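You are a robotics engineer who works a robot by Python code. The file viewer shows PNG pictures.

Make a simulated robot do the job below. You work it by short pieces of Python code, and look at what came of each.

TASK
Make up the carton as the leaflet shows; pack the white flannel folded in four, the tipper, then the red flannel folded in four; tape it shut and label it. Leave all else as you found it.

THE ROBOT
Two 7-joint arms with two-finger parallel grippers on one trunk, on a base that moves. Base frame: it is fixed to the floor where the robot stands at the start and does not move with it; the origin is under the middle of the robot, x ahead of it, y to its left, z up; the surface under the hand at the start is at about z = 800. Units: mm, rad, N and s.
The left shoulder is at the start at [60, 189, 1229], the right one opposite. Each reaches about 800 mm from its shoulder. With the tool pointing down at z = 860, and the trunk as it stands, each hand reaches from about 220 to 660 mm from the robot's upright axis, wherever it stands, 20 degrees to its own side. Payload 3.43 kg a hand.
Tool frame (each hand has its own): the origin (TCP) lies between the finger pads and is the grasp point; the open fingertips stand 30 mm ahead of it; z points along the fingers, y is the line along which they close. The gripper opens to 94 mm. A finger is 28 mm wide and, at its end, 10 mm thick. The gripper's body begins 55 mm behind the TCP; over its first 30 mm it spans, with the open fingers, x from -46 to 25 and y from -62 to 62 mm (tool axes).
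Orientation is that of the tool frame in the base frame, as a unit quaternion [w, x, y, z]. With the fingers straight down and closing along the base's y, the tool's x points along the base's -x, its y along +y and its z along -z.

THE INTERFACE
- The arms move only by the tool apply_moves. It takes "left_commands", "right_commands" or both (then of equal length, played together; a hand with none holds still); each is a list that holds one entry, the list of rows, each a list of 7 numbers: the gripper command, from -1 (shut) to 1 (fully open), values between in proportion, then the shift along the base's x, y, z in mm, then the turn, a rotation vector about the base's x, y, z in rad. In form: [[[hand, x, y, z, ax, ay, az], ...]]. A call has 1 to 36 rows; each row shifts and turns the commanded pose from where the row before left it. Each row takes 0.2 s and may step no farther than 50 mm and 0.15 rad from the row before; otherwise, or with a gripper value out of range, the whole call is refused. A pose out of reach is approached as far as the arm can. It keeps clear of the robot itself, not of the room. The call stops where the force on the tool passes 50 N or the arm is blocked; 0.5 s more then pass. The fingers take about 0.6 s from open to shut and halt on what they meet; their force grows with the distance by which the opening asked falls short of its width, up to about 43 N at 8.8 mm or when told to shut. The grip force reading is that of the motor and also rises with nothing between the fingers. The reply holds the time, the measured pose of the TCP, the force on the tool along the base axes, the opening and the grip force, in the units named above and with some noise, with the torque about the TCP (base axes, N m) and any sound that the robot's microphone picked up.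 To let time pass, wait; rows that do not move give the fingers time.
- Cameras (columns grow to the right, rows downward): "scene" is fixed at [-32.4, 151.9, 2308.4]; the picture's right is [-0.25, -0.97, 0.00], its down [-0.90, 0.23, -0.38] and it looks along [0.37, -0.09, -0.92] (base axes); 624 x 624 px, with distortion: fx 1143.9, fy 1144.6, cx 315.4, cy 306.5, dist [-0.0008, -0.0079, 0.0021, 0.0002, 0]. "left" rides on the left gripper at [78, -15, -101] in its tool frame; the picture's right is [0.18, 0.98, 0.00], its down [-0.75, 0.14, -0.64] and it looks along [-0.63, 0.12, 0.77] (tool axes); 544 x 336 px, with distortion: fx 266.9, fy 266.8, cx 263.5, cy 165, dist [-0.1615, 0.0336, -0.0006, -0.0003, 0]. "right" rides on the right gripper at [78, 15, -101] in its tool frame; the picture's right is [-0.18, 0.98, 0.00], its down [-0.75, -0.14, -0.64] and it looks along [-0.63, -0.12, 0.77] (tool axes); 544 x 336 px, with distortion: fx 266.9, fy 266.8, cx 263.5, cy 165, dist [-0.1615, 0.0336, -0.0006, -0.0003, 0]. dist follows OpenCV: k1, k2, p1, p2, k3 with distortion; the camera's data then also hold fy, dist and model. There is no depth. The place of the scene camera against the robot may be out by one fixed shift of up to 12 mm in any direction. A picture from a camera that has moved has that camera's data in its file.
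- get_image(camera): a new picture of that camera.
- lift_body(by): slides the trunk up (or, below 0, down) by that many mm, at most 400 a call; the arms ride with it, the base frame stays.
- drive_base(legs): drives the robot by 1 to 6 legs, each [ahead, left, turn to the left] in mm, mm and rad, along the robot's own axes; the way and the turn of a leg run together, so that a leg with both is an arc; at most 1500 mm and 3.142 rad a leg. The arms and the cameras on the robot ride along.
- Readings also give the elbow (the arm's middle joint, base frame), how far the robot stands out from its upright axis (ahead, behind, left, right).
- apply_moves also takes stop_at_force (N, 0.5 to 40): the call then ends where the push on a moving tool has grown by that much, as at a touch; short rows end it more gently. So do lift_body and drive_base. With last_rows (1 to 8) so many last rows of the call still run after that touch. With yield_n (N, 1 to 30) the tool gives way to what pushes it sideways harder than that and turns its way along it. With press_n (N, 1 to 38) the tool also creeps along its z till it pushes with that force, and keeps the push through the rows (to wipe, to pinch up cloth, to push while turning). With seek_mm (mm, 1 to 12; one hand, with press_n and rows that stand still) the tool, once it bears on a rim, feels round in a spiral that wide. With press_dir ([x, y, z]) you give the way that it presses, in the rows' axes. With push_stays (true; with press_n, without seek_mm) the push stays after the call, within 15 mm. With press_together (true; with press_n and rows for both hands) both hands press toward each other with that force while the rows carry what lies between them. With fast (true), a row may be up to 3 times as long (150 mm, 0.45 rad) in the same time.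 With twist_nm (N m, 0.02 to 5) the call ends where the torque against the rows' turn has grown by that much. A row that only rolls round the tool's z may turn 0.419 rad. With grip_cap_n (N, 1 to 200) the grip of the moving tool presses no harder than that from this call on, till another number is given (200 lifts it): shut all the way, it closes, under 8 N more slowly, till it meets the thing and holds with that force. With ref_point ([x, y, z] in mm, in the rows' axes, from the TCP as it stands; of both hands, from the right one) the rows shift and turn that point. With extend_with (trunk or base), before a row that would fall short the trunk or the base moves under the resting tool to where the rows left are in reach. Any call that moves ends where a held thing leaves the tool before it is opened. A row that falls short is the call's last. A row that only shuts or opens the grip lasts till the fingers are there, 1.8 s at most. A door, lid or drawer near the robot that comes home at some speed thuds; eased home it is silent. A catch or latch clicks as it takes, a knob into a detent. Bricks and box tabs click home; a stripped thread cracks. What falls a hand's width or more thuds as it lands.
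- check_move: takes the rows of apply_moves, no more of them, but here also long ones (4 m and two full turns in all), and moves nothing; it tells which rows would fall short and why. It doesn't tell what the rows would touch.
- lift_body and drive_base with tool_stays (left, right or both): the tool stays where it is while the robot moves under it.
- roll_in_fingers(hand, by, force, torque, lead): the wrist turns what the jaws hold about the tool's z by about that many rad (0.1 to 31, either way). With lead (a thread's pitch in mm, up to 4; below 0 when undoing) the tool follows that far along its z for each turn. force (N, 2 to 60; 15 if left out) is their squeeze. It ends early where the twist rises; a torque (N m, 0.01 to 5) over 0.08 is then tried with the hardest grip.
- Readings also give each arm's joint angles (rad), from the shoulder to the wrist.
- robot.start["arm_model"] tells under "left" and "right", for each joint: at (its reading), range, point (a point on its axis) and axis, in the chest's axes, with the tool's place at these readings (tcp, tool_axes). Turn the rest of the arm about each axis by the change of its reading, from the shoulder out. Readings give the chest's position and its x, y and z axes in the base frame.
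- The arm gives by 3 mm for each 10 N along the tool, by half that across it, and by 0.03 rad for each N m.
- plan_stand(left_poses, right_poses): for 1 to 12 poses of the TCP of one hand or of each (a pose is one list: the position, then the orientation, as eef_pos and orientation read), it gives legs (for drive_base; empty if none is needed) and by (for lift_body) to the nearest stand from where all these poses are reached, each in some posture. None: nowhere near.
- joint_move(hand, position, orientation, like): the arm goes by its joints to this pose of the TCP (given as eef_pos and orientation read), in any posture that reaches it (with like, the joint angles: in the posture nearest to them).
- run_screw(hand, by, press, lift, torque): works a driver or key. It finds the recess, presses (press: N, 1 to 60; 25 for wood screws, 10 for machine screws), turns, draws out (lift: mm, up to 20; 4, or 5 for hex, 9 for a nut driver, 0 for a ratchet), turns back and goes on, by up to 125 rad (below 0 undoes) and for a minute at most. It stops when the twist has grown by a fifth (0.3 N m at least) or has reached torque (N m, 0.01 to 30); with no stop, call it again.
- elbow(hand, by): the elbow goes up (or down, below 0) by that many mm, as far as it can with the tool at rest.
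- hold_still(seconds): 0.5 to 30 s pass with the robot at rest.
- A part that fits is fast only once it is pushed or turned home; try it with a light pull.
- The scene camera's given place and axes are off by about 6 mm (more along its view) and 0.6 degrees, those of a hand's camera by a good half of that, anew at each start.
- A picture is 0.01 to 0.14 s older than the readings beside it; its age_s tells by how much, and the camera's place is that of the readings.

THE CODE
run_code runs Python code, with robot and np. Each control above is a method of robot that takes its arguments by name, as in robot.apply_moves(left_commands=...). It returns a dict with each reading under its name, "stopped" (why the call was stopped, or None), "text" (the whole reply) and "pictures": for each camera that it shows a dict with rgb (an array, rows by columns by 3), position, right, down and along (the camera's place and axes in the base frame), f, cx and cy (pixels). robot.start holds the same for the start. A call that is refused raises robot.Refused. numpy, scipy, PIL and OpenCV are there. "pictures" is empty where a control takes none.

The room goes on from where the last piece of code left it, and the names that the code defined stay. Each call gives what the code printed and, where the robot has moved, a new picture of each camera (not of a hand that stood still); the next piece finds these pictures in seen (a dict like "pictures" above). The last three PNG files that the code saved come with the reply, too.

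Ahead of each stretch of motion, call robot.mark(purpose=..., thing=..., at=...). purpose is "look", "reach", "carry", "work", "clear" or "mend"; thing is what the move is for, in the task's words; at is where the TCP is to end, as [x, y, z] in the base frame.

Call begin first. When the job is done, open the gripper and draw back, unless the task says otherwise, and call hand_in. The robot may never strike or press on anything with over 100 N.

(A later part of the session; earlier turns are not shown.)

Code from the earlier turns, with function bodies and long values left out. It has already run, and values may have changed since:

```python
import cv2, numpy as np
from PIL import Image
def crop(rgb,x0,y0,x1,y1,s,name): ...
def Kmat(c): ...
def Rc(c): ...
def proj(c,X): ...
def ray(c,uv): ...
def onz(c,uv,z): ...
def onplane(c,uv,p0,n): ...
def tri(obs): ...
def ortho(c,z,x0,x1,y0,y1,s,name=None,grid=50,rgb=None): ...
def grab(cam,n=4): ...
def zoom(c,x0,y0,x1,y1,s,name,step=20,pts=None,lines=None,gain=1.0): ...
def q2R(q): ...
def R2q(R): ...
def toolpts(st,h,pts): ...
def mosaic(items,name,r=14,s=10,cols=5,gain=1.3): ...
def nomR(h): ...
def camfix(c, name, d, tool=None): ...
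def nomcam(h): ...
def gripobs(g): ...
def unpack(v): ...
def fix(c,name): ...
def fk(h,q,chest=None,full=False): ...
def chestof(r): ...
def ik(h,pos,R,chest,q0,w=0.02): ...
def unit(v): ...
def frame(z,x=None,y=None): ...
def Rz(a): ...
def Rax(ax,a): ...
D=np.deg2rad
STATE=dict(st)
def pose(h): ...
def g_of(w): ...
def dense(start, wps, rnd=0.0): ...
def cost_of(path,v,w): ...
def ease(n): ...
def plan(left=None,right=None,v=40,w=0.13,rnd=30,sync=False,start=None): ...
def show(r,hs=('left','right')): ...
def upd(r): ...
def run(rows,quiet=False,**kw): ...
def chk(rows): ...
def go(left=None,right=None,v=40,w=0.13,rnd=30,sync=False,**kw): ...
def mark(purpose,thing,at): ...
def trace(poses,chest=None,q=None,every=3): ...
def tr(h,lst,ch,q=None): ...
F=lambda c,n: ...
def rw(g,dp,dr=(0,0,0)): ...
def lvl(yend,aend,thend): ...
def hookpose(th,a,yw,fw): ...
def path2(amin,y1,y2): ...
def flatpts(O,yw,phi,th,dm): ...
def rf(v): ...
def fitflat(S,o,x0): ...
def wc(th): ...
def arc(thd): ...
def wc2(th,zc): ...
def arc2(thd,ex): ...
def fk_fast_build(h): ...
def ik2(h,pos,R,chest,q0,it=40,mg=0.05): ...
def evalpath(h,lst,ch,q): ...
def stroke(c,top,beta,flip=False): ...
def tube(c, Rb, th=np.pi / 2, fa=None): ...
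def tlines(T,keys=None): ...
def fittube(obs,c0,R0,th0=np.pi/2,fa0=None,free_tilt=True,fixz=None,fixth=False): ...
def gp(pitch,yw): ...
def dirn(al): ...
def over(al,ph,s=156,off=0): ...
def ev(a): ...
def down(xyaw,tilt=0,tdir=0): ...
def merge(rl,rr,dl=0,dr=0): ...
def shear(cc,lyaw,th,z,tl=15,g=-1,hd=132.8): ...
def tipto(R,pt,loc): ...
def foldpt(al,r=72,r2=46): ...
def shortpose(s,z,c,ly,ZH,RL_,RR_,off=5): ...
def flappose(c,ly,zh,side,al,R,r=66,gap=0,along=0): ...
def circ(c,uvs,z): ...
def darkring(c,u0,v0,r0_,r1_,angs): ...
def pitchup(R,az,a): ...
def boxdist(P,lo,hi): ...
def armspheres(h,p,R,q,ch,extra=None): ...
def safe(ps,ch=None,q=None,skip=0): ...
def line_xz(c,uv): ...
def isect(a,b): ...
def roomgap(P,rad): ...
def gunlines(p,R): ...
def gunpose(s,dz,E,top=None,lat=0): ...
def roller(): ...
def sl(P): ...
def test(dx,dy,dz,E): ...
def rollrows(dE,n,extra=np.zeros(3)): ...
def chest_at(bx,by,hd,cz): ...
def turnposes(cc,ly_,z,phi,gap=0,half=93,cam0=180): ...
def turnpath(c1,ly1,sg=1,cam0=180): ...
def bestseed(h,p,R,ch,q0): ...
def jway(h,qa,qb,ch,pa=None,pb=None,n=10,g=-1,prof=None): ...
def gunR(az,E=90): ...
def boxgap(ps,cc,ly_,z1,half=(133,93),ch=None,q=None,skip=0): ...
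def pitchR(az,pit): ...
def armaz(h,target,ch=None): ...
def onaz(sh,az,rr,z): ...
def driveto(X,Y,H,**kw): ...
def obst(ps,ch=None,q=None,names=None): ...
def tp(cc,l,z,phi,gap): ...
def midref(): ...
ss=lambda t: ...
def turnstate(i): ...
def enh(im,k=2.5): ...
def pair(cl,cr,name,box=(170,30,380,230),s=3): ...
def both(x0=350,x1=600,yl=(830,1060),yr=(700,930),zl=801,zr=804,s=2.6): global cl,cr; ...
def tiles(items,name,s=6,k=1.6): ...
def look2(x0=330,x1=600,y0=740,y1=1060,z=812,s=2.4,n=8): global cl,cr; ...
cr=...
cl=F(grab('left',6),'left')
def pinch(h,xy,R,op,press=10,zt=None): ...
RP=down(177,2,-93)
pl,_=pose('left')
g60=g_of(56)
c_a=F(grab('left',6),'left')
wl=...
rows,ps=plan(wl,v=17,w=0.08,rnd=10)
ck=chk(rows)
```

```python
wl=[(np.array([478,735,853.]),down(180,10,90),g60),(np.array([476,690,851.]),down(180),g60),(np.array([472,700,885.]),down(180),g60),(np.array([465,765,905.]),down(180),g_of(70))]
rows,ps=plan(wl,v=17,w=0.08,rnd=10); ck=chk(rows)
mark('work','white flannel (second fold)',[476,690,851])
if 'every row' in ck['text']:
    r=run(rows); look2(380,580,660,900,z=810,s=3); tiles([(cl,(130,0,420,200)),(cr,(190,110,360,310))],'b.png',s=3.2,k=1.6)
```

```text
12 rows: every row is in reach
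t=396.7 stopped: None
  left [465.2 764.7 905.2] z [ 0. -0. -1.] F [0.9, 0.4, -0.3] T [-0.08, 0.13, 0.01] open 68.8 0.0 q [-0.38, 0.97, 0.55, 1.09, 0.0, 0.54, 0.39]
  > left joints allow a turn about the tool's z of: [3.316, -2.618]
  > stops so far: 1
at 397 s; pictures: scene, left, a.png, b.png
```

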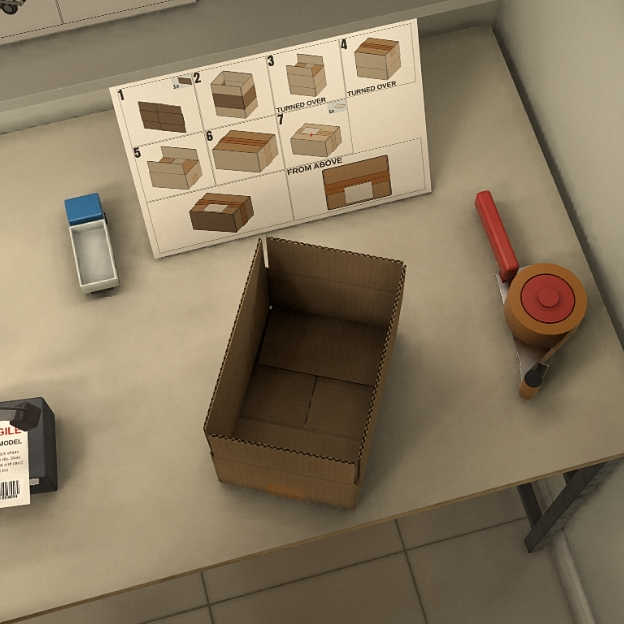

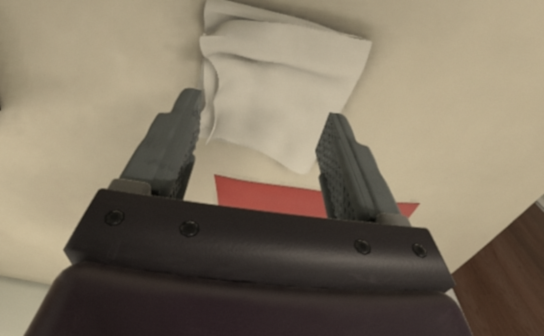

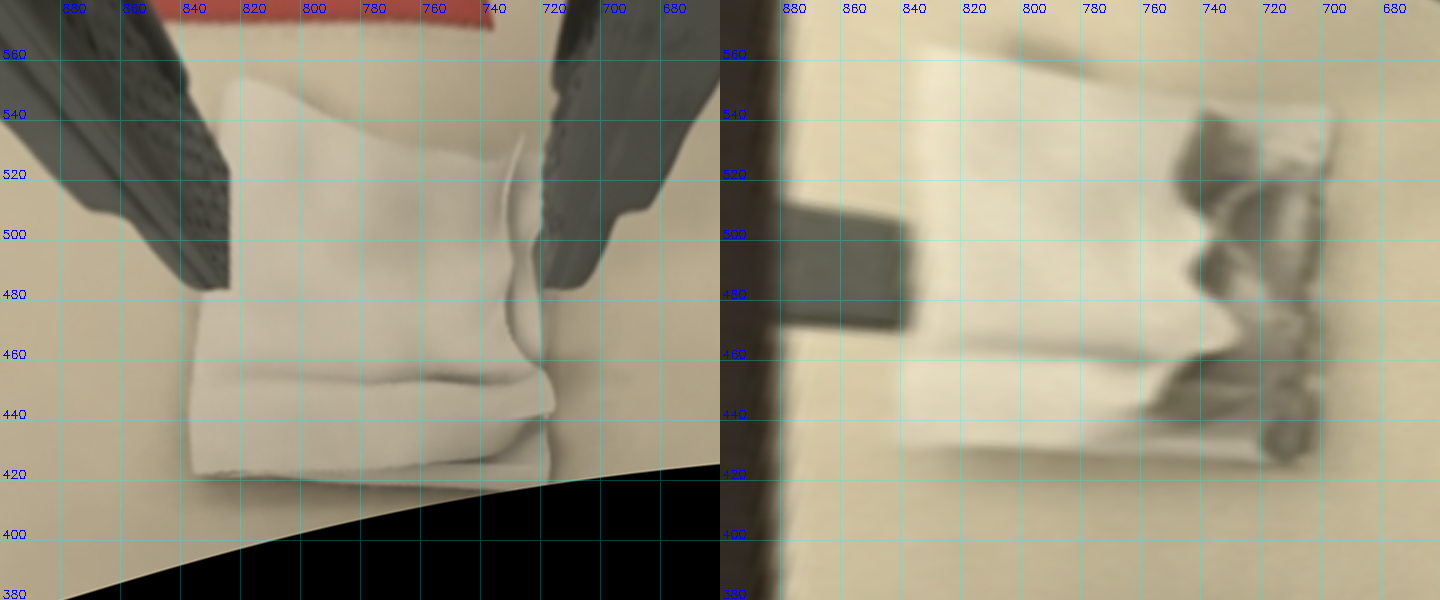

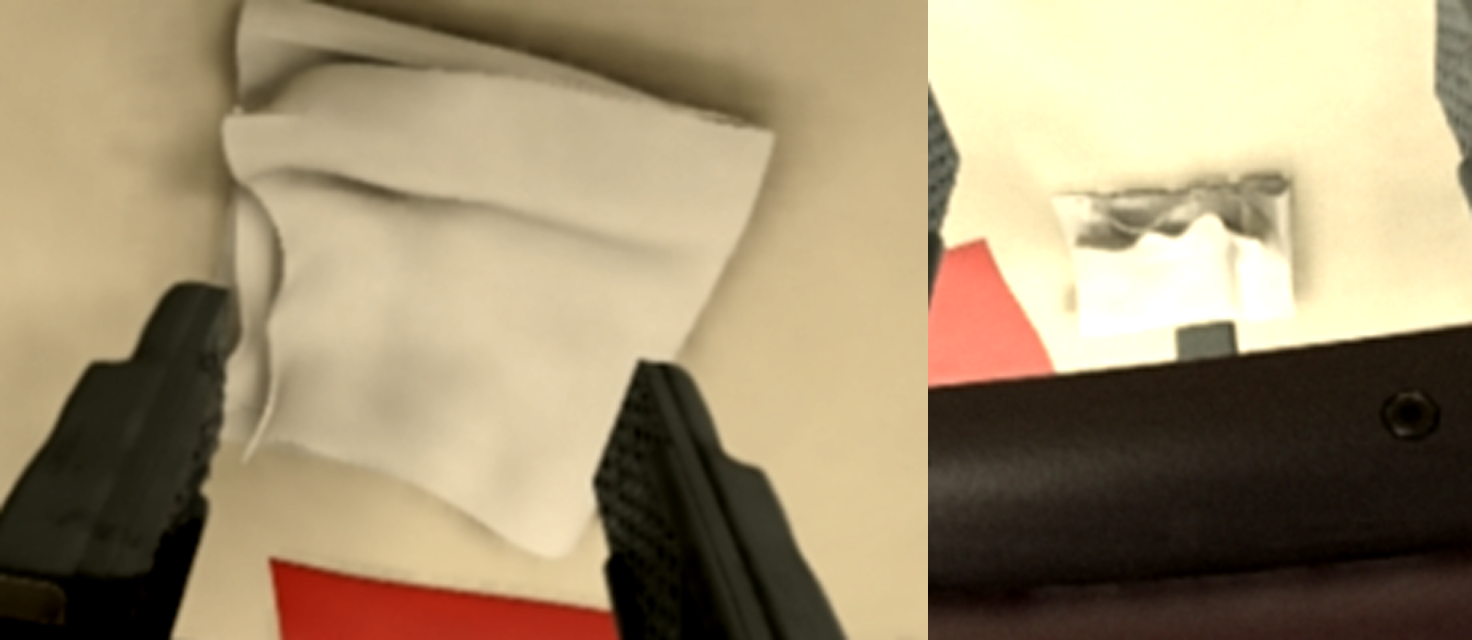

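```python
g70=g_of(66)
mark('reach','white flannel',[472,776,832])
r=go([(np.array([472,777,855.]),down(180),g70),(np.array([472,777,836.]),down(180),g70)],v=24,rnd=5,quiet=True)
r=run({'left':[rw(g70,[0,0,0])]*5},press_n=4)
look2(340,560,690,860,z=808,s=3); c_a,c_ar=cl,cr
mark('carry','white flannel',[284,777,831])
r=run({'left':[rw(g70,[-x,0,0]) for x in (5,10,12,8)]},press_n=4)
cl=F(grab('left',6),'left'); cr=F(grab('right',6),'right')
Image.fromarray(np.hstack([ortho(c_,810,340,580,680,860,3,grid=20) for c_ in (c_ar,cr)])).save('a.png'); tiles([(c_a,(120,0,440,210)),(cl,(120,0,440,210))],'b.png',s=2.4,k=1.6)
```

```text
t=399.2 stopped: None
  left [472.3 777.5 830.5] z [-0.  0. -1.] F [-0.4, -0.3, 4.5] T [-0.09, 0.15, -0.01] open 65.8 0.2 q [-0.35, 1.23, 0.49, 0.91, 0.0, 0.51, 0.34]
  > left joints allow a turn about the tool's z of: [3.316, -2.618]
  > stops so far: 1
t=400.5 stopped: None
  left [438.4 776.8 830.9] z [ 0. -0. -1.] F [2.1, 0.1, 4.1] T [-0.08, 0.07, 0.02] open 65.8 0.0 q [-0.38, 1.12, 0.6, 1.03, 0.0, 0.39, 0.38]
  > left joints allow a turn about the tool's z of: [3.316, -2.618]
  > stops so far: 1
at 400 s; pictures: scene, left, a.png, b.png
```

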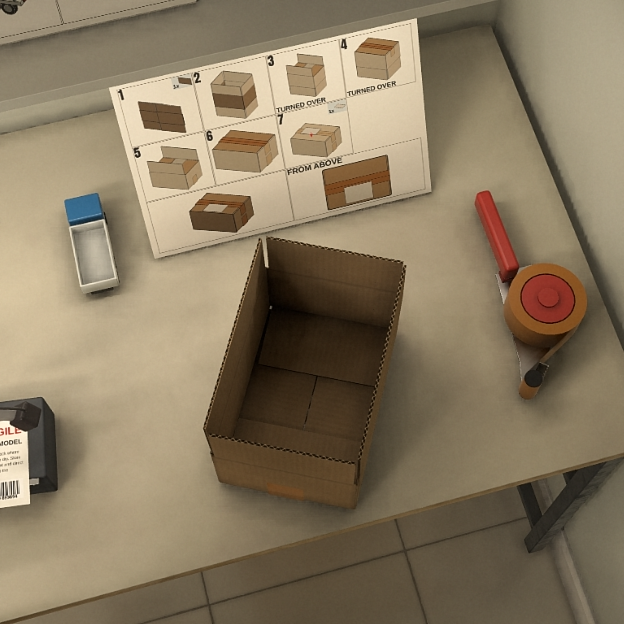

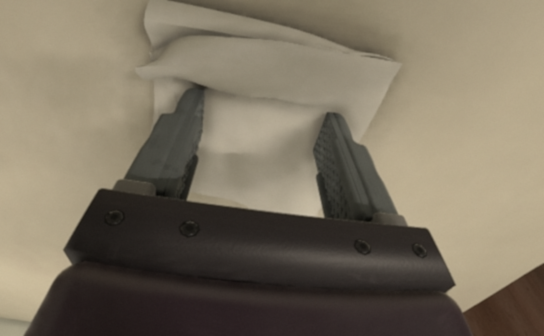

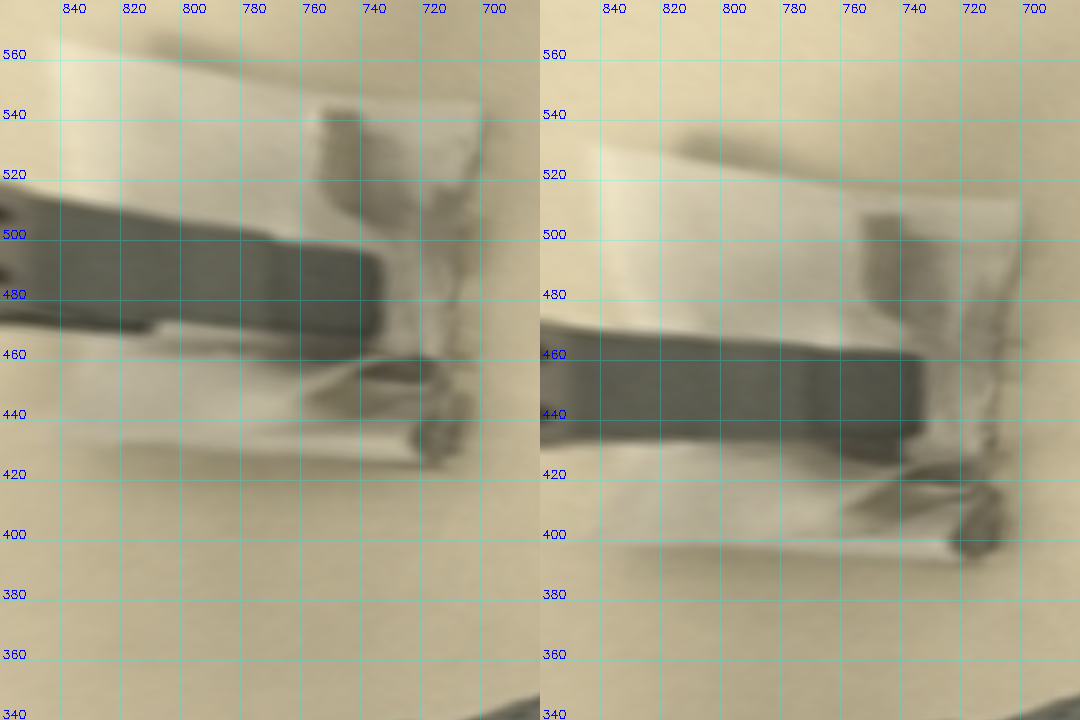

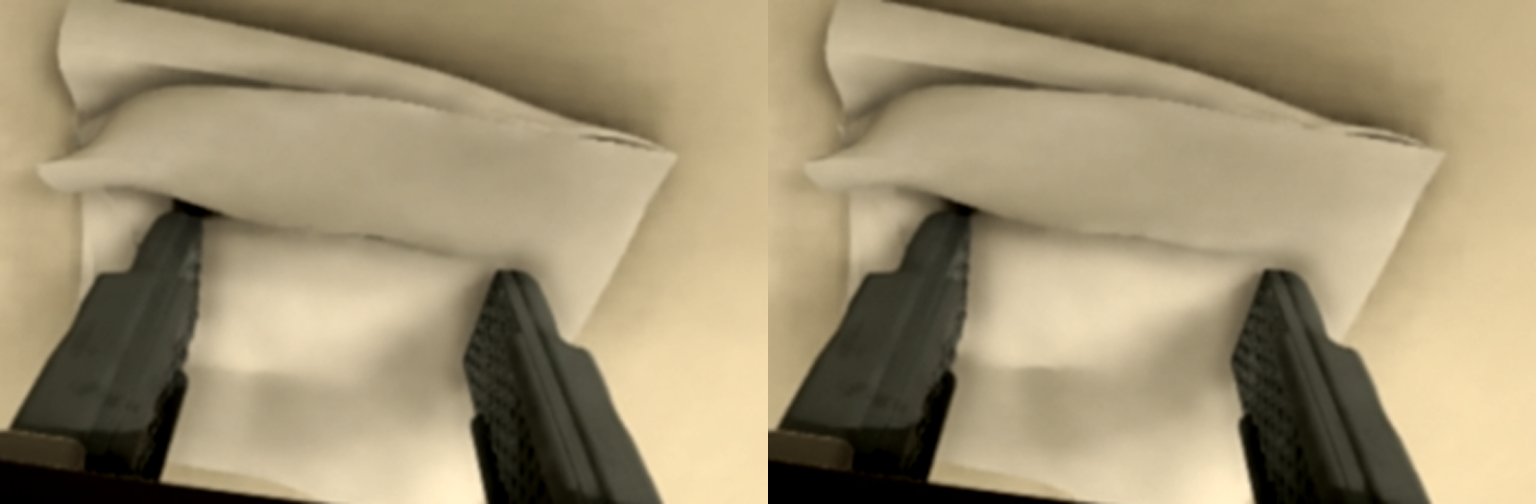

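```python
r=run({'left':[rw(g70,[-x,0,0]) for x in (8,16,20,20,20,20,18,12,6)]},press_n=4)
cl=F(grab('left',6),'left'); cr=F(grab('right',6),'right')
Image.fromarray(np.hstack([ortho(cl,800,200,400,680,880,3.4,grid=20),ortho(cr,804,200,400,680,880,3.4,grid=20)])).save('a.png')
```

```text
t=402.8 stopped: None
  left [298.3 776.9 832.3] z [ 0.  0. -1.] F [2.1, 1.0, 4.8] T [-0.06, 0.05, 0.01] open 65.8 0.1 q [-0.55, 0.83, 0.9, 1.4, -0.02, 0.0, 0.57]
  > left joints allow a turn about the tool's z of: [6.283, -5.236]
  > stops so far: 1
at 403 s; pictures: scene, left, a.png
```

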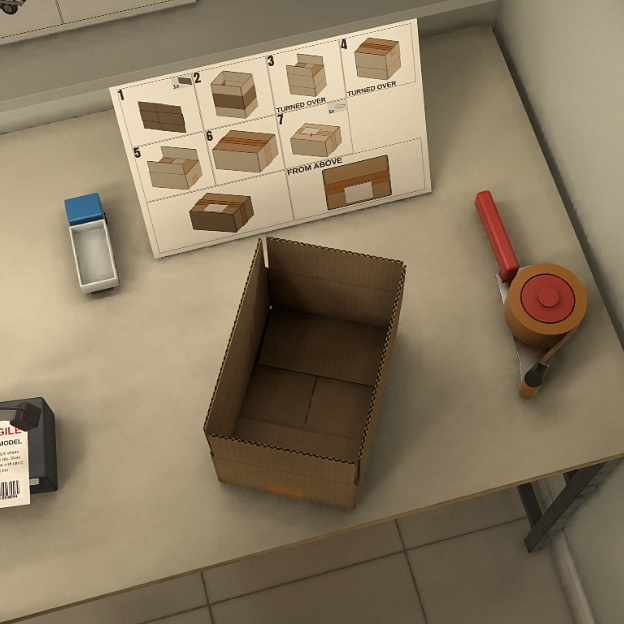

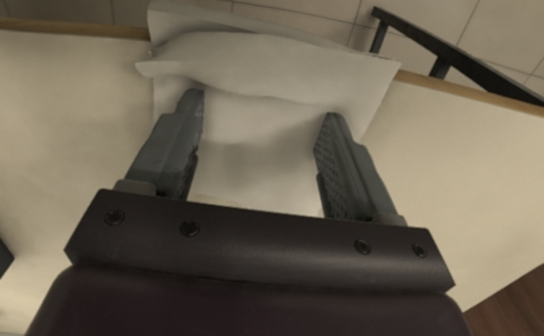

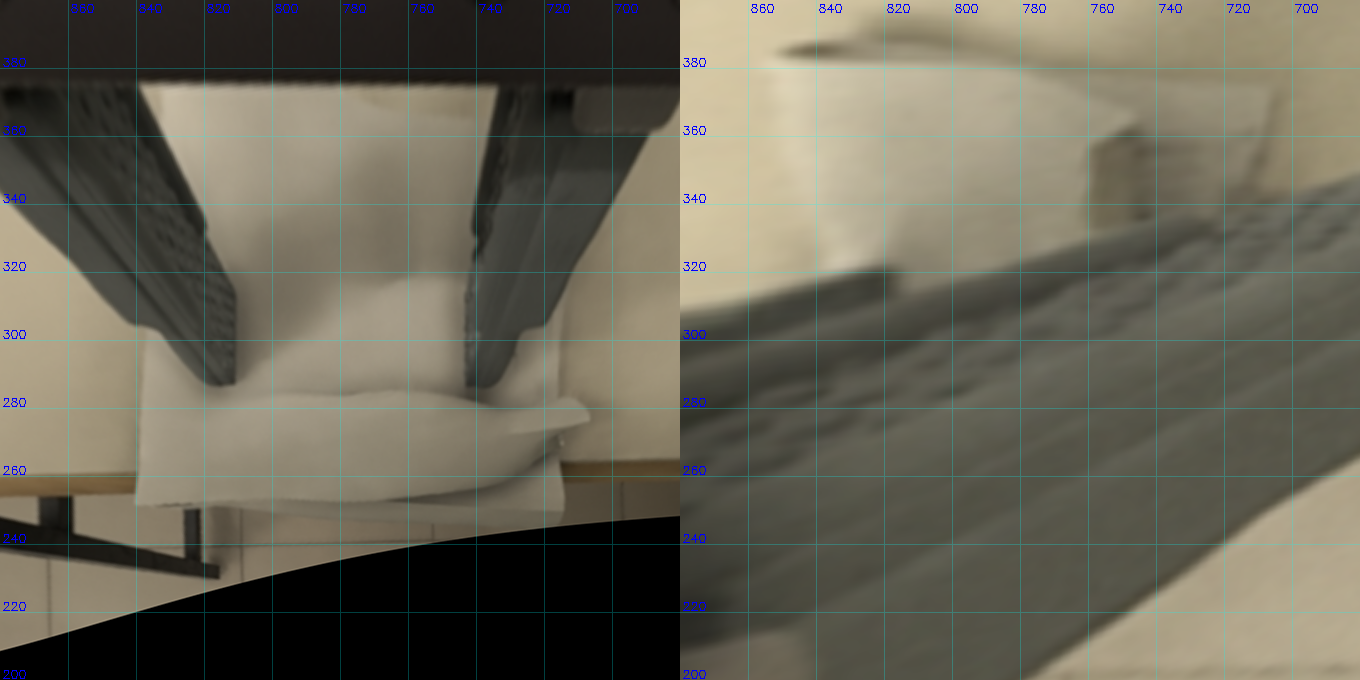

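```python
r=run({'left':[rw(g70,[-x,0,0]) for x in (6,10,6)]},press_n=4,quiet=True)
mark('reach','white flannel (overhanging edge)',[228,777,803])
r=run({'left':[rw(g70,[0,0,15]),rw(g70,[-5,0,35]),rw(g70,[-15,0,30])]})
cl=F(grab('left',8),'left'); Lover=cl; ortho(cl,800,190,400,680,880,3.4,'a.png',grid=20)
RS=frame([1,0,0],x=[0,1,0])
chS=chest_at(-300,589,0,1260); print(bestseed('left',np.array([228,777,803.]),RS,chS,[0,1.3,0.8,0.8,0,-1.2,0]))
```

```text
t=405.0 stopped: None
  left [255.  777.3 911.3] z [ 0.  0. -1.] F [0.4, 0.6, -0.3] T [-0.09, 0.06, 0.01] open 65.8 0.0 q [-0.64, 0.38, 1.14, 1.56, -0.04, 0.06, 0.67]
  > left joints allow a turn about the tool's z of: [6.283, -5.236]
  > stops so far: 1
(np.float64(0.005729503797849549), array([-0.002,  1.816,  0.741,  0.522,  0.002, -1.507, -1.57 ]))
at 405 s; pictures: scene, left, a.png
```

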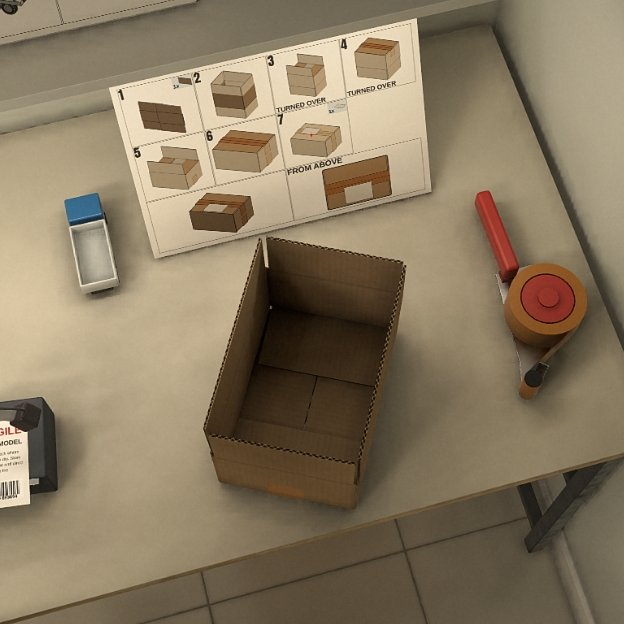

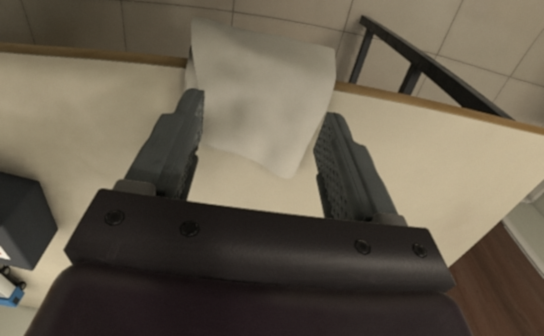

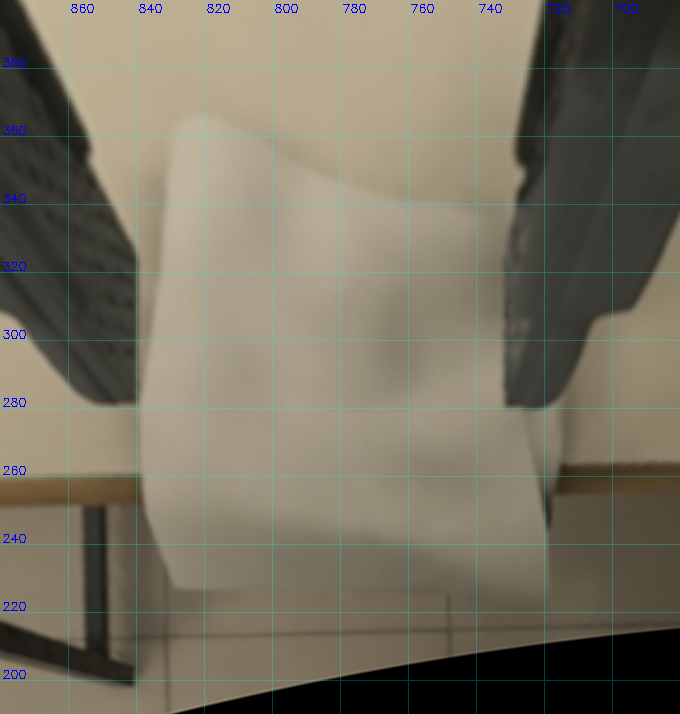

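```python
r=driveto(-300,589,0); show(r)
ch0=chestof(STATE); qL=np.array(STATE['left_joint angles']); pl,Rl=pose('left')
az,sh=armaz('left',[228,777]); print(az,sh)
g80=g_of(80)
def Rpit(pit,az=0,xy=90): return Rz(D(az))@Rax([0,1,0],-D(pit))@down(xy)
wl=[(onaz(sh,az-8,300,905),down(130),g80),(onaz(sh,az,350,885),Rpit(15,az,105),g80),(onaz(sh,az,400,850),Rpit(55,az),g80),(np.array([170,777,800.]),RS,g80)]
pr,Rr=pose('right')
wr=[(pr+[0,40,40],down(-180,12,0),g_of(80))]
rows,ps=plan(wl,wr,v=35,w=0.135); ck=chk(rows); safe(ps)
w_,Q_,_=evalpath('left',[p[:2] for p in ps['left']],ch0,qL); print(w_); print(Q_[::2].round(2))
```

```text
base [-299.4, 591.5, 0.0] chest [-298.2, 591.0, 1264.1]
t=407.8 stopped: None
  left [-20.8 621.3 911.1] z [-0.  0. -1.] F [0.4, 0.5, -0.7] T [-0.08, 0.05, 0.01] open 65.8 0.1 q [-0.64, 0.38, 1.14, 1.56, -0.03, 0.06, 0.66]
  right [ 172.5  320.5 1000. ] z [ 0.    0.17 -0.99] F [0.0, 0.2, -0.1] T [-0.02, 0.01, 0.0] open 92.5 0.1 q [0.28, 0.73, 0.39, 1.52, 0.3, 0.58, -2.1]
  > stops so far: 1
-0.3233994090473771 [-240.62   779.645 1164.812]
21 rows: left hand would fall short: row 12, 13, 14, 15, 16, 18, 19, 21 (row 12: joint 3, 5 at its end (1 is at the shoulder); short by 6.0 mm and 0.07 rad; another posture of the arm reaches the last pose; with extend_with the robot looks for a place from which the rows are in reach)
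gaps {('left', 'table'): (75, 20)}
0.19203937031905383
[[-0.59  0.4   1.12  1.56 -0.03  0.06  0.53]
 [-0.43  0.46  1.04  1.61 -0.05  0.03  0.13]
 [-0.28  0.58  0.87  1.69 -0.16  0.   -0.18]
 [-0.16  0.57  0.92  1.59 -0.35  0.03 -0.37]
 [-0.08  0.4   1.3   1.26 -0.61  0.04 -0.44]
 [-0.04  0.33  1.57  1.02  0.21 -0.12 -1.49]
 [-0.03  0.44  1.61  0.97  0.07 -0.46 -1.48]
 [-0.03  0.66  1.61  0.85  0.04 -0.82 -1.53]
 [-0.02  0.99  1.58  0.6   0.01 -1.13 -1.56]
 [-0.02  1.42  1.4   0.32  0.01 -1.38 -1.57]
 [-0.02  1.79  1.14  0.15  0.02 -1.51 -1.57]]
at 408 s; pictures: scene, right, left
```

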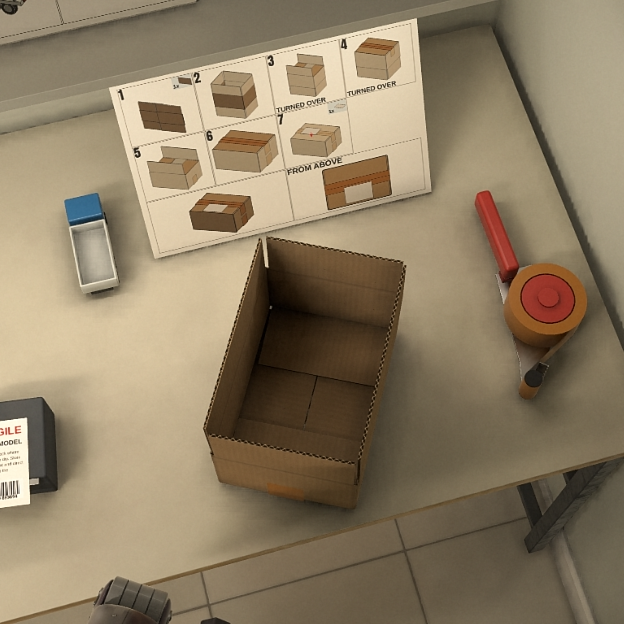

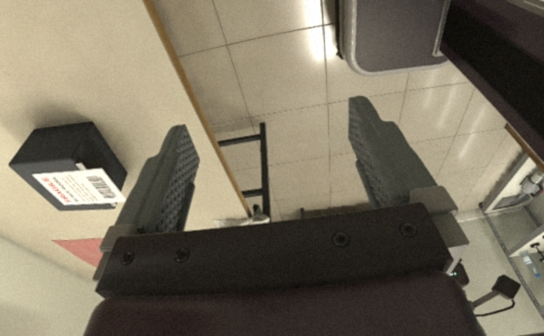

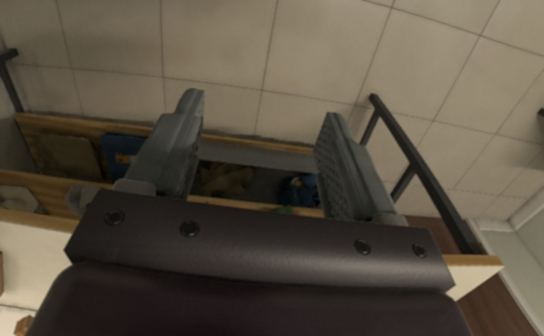

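```python
cl=F(grab('left',4),'left'); print([onz(cl,(280,143),z).round() for z in (0,100,200,300)])
pe=np.array([180,777,800.]); _,qe=bestseed('left',pe,RS,ch0,[0,1.6,0.8,0.7,0,-1.5,0]); print(qe.round(2))
qm=(qL+qe)/2; qm[4]=0; qm[5]=-0.95
wl=jway('left',qL,qm,ch0,(pl,Rl),None,n=6,g=g80)+jway('left',qm,qe,ch0,None,(pe,RS),n=6,g=g80)
print([w[0].round().tolist() for w in wl[1::2]])
rows,ps=plan(wl,wr,v=35,w=0.14,rnd=10); ck=chk(rows); safe(ps)
if 'every row' in ck['text']:
    r=run(rows); cl=F(grab('left',8),'left')
    E_=[(np.array([262,y,z]),np.array([262,y+100,z])) for y in (650,850) for z in (800,770)]
    zoom(cl,100,0,450,220,3,'a.png',lines=E_)
```

```text
[array([587., 818.,   0.]), array([519., 797., 100.]), array([452., 776., 200.]), array([384., 755., 300.])]
[-0.02  1.81  0.8   0.62  0.02 -1.66 -1.57]
[[64.0, 602.0, 874.0], [140.0, 606.0, 850.0], [197.0, 634.0, 839.0], [216.0, 679.0, 820.0], [211.0, 729.0, 806.0], [180.0, 777.0, 800.0]]
19 rows: every row is in reach
gaps {('left', 'table'): (28, 13)}
t=412.3 stopped: None
  left [179.5 777.3 800. ] z [ 1.  0. -0.] F [4.1, -2.1, -2.6] T [-0.04, -0.31, 0.31] open 79.8 0.0 q [-0.02, 1.75, 1.08, 0.28, 0.02, -1.54, -1.57]
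  right [ 172.9  361.2 1039.6] z [ 0.21 -0.   -0.98] F [0.2, -0.3, -0.2] T [0.04, 0.02, 0.0] open 80.5 0.0 q [0.12, 0.63, 0.16, 1.94, 0.1, 0.19, -0.22]
  > left joints allow a turn about the tool's z of: [1.396, -4.538]
  > right joints allow a turn about the tool's z of: [3.142, -2.793]
  > stops so far: 1
at 412 s; pictures: scene, right, left, a.png
```

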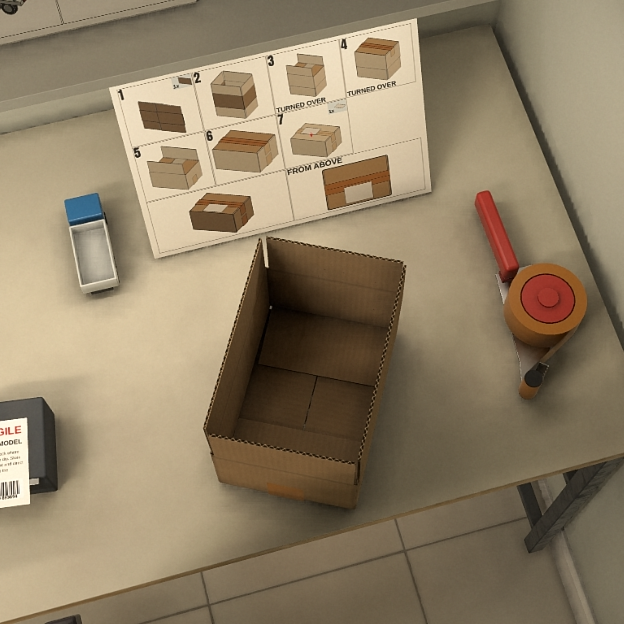

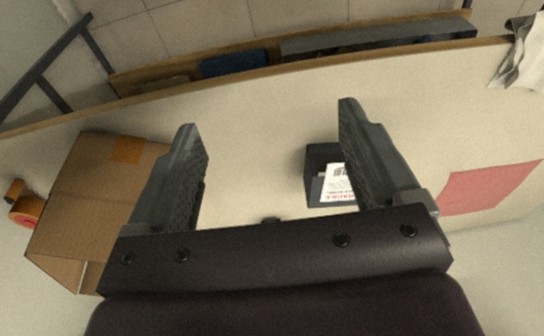

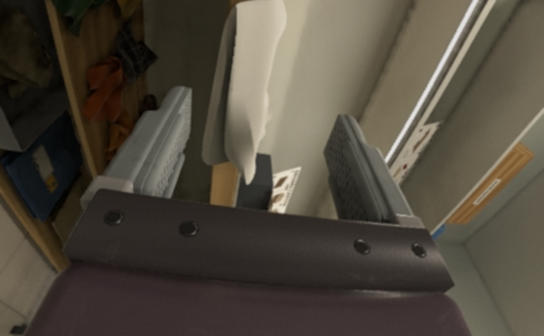

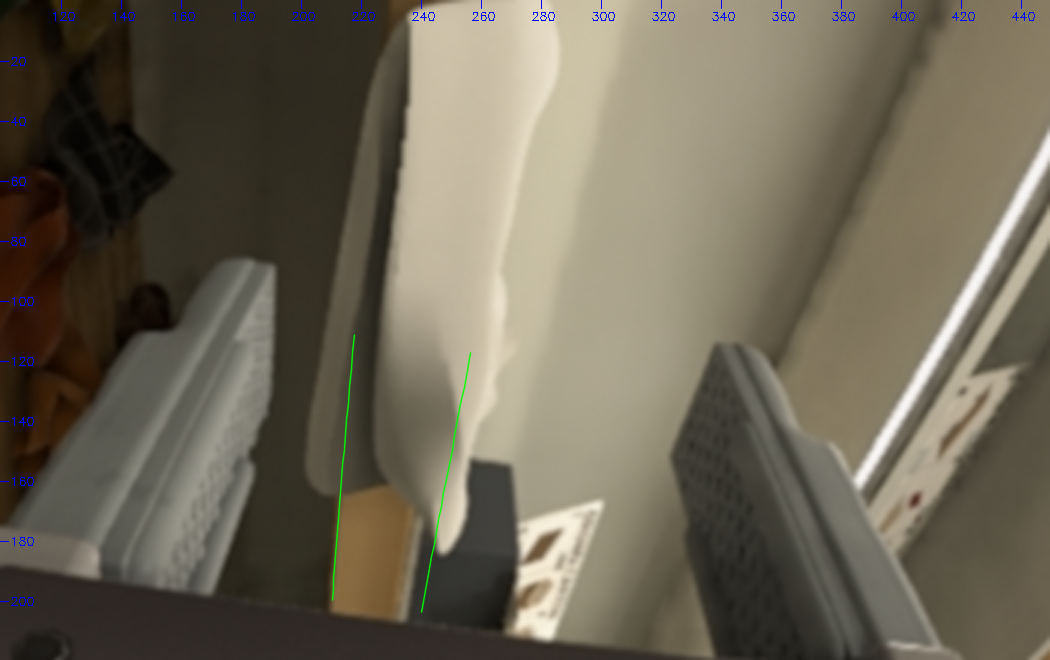

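```python
cr=F(grab('right',12),'right'); cl=F(grab('left',12),'left')
zoom(cr,454,0,544,110,8,'a.png',step=10)
for uv in [(204,160),(212,164),(226,152),(247,184)]:
    print(uv,[onplane(cl,uv,np.array([0,y,0.]),np.array([0,1.,0])).round() for y in (716,)])
for uv in [(224,25),(236,5),(213,95),(229,95)]:
    print(uv,[onplane(cl,uv,np.array([0,y,0.]),np.array([0,1.,0])).round() for y in (836,777)])
print([onplane(cl,uv,np.array([262,0,0.]),np.array([1.,0,0])).round() for uv in [(236,185),(211,185)]])
```

```text
(204, 160) [array([243., 716., 765.])]
(212, 164) [array([239., 716., 771.])]
(226, 152) [array([257., 716., 780.])]
(247, 184) [array([223., 716., 800.])]
(224, 25) [array([154., 836., 780.]), array([431., 777., 751.])]
(236, 5) [array([192., 836., 779.]), array([615., 777., 750.])]
(213, 95) [array([113., 836., 783.]), array([233., 777., 769.])]
(229, 95) [array([113., 836., 785.]), array([236., 777., 779.])]
[array([262., 675., 793.]), array([262., 671., 770.])]
at 412 s; pictures: a.png
```

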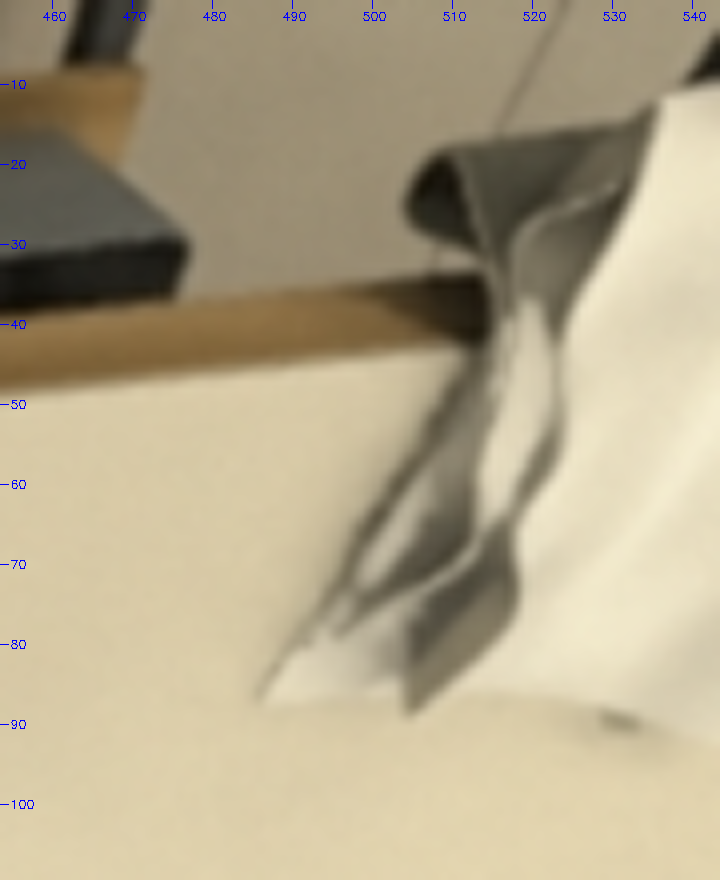

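```python
r=robot.lift_body(by=-70); upd(r)
RS20=Rpit(110); g76=g_of(76); print(RS20.round(2))
lo=np.array([0,-38,30.])*[1,np.sign(RS20[2,1]),1]   # lower pad's tip in tool axes
print(RS20@lo)
wl=[(tipto(RS20,[225,777,742],lo),RS20,g76),(tipto(RS20,[250,777,752],lo),RS20,g76)]
rows,ps=plan(wl,v=20,w=0.1,rnd=8); ck=chk(rows)
if 'every row' in ck['text']:
    r=run(rows); cl=F(grab('left',8),'left'); cr=F(grab('right',8),'right')
    pl,Rl=pose('left'); print(pl+Rl@lo)
    E_=[(np.array([262,y,z]),np.array([262,y+90,z])) for y in (620,850) for z in (793,770)]
    zoom(cl,130,0,420,220,3.5,'a.png',lines=E_,gain=1.2)
```

```text
[[-0.   -0.34  0.94]
 [ 1.   -0.    0.  ]
 [ 0.    0.94  0.34]]
[ 41.188   0.    -25.448]
6 rows: every row is in reach
t=415.3 stopped: None
  left [208.8 776.8 777.3] z [ 0.94 -0.    0.34] F [5.5, -1.7, -3.3] T [-0.13, -0.63, 0.23] open 76.8 0.1 q [-0.02, 1.98, 0.72, 0.29, 0.01, -1.78, -1.58]
  > left joints allow a turn about the tool's z of: [1.396, -4.538]
  > stops so far: 1
[250.003 776.864 751.878]
at 415 s; pictures: scene, right, left, a.png
```

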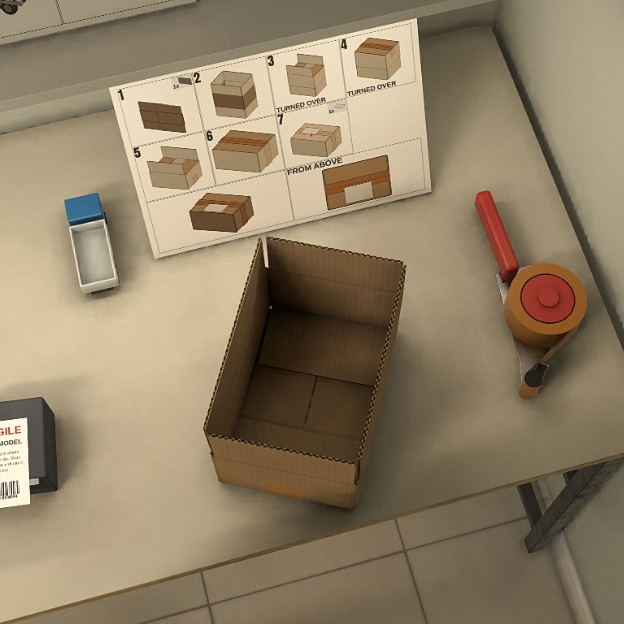

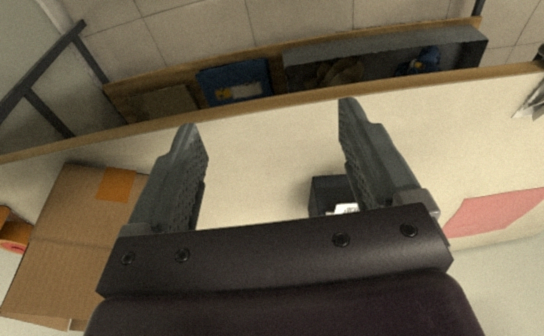

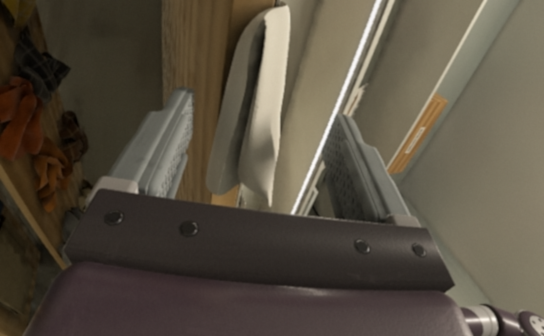

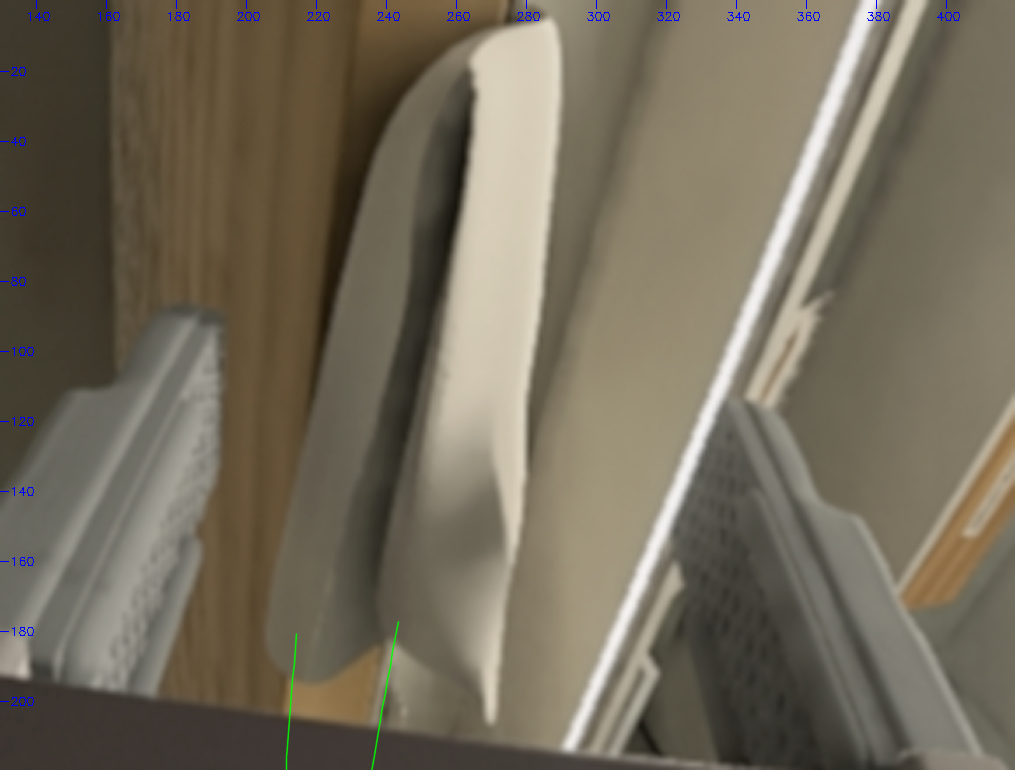

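```python
mark('work','white flannel',tipto(RS20,[252,777,797],[0,0,30]))
r=run({'left':[rw(g76,[4,0,5]),rw(g76,[1,0,10]),rw(g76,[0,0,10]),rw(g76,[0,0,9])]},stop_at_force=3)
c_a=F(grab('left',4),'left'); pl,Rl=pose('left'); print(pl+Rl@lo)
tiles([(c_a,(130,0,420,220))],'a.png',s=3.2,k=1.2)
```

```text
t=417.0 stopped: None
  left [212.7 776.6 810.5] z [ 0.94 -0.    0.34] F [5.4, -1.6, -3.9] T [-0.11, -0.7, 0.22] open 76.8 0.1 q [-0.02, 1.74, 0.92, 0.39, 0.02, -1.83, -1.58]
  > left joints allow a turn about the tool's z of: [1.396, -4.538]
  > stops so far: 1
[253.853 776.729 784.997]
at 417 s; pictures: scene, left, a.png
```

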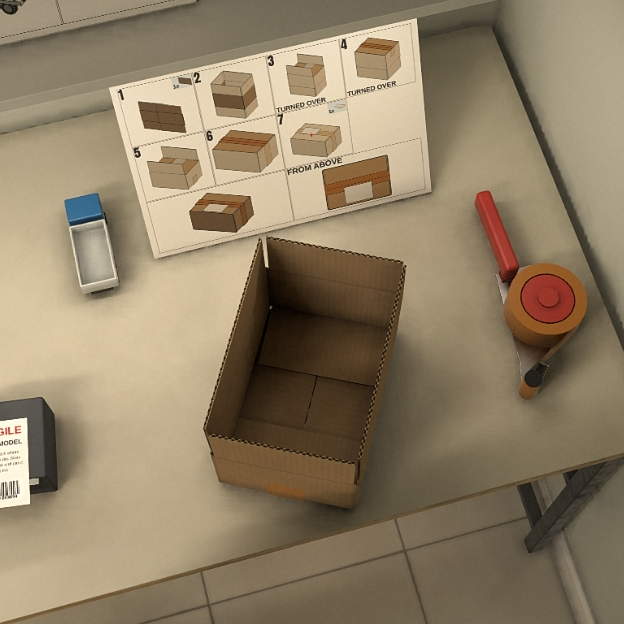

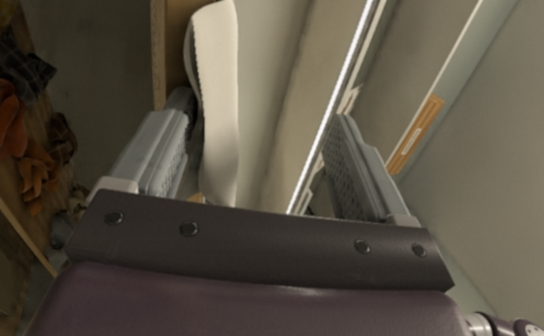

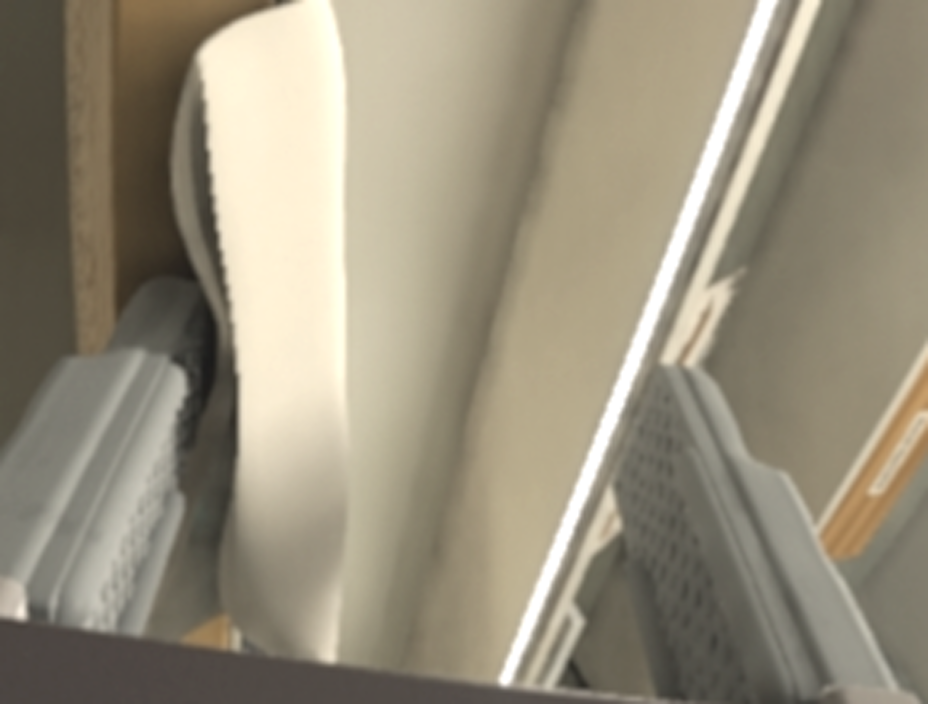

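```python
def lowtip(pit,pt,op): 
    R=Rpit(pit); return (tipto(R,pt,[0,-op/2,30]),R,g_of(op))
wl=[lowtip(106,[256,777,790],58),lowtip(102,[257,777,794],38),lowtip(100,[258,777,796],22)]
rows,ps=plan(wl,v=8,w=0.05,rnd=0); print(len(rows['left'])); r=run(rows,quiet=True)
c_a=F(grab('left',4),'left')
r=run({'left':[rw(-1,[0,0,0])]*3},grip_cap_n=12)
cl=F(grab('left',4),'left'); tiles([(c_a,(170,0,380,220)),(cl,(170,0,380,220))],'a.png',s=3.2,k=1.1)
```

```text
5
t=419.9 stopped: None
  left [227.  777.6 801.7] z [0.99 0.   0.17] F [4.5, -1.9, -2.6] T [-0.09, -0.41, 0.28] open 6.2 38.5 q [-0.02, 1.59, 0.99, 0.51, 0.02, -1.69, -1.57]
  > left joints allow a turn about the tool's z of: [1.396, -4.538]
  > stops so far: 1
at 420 s; pictures: scene, left, a.png
```

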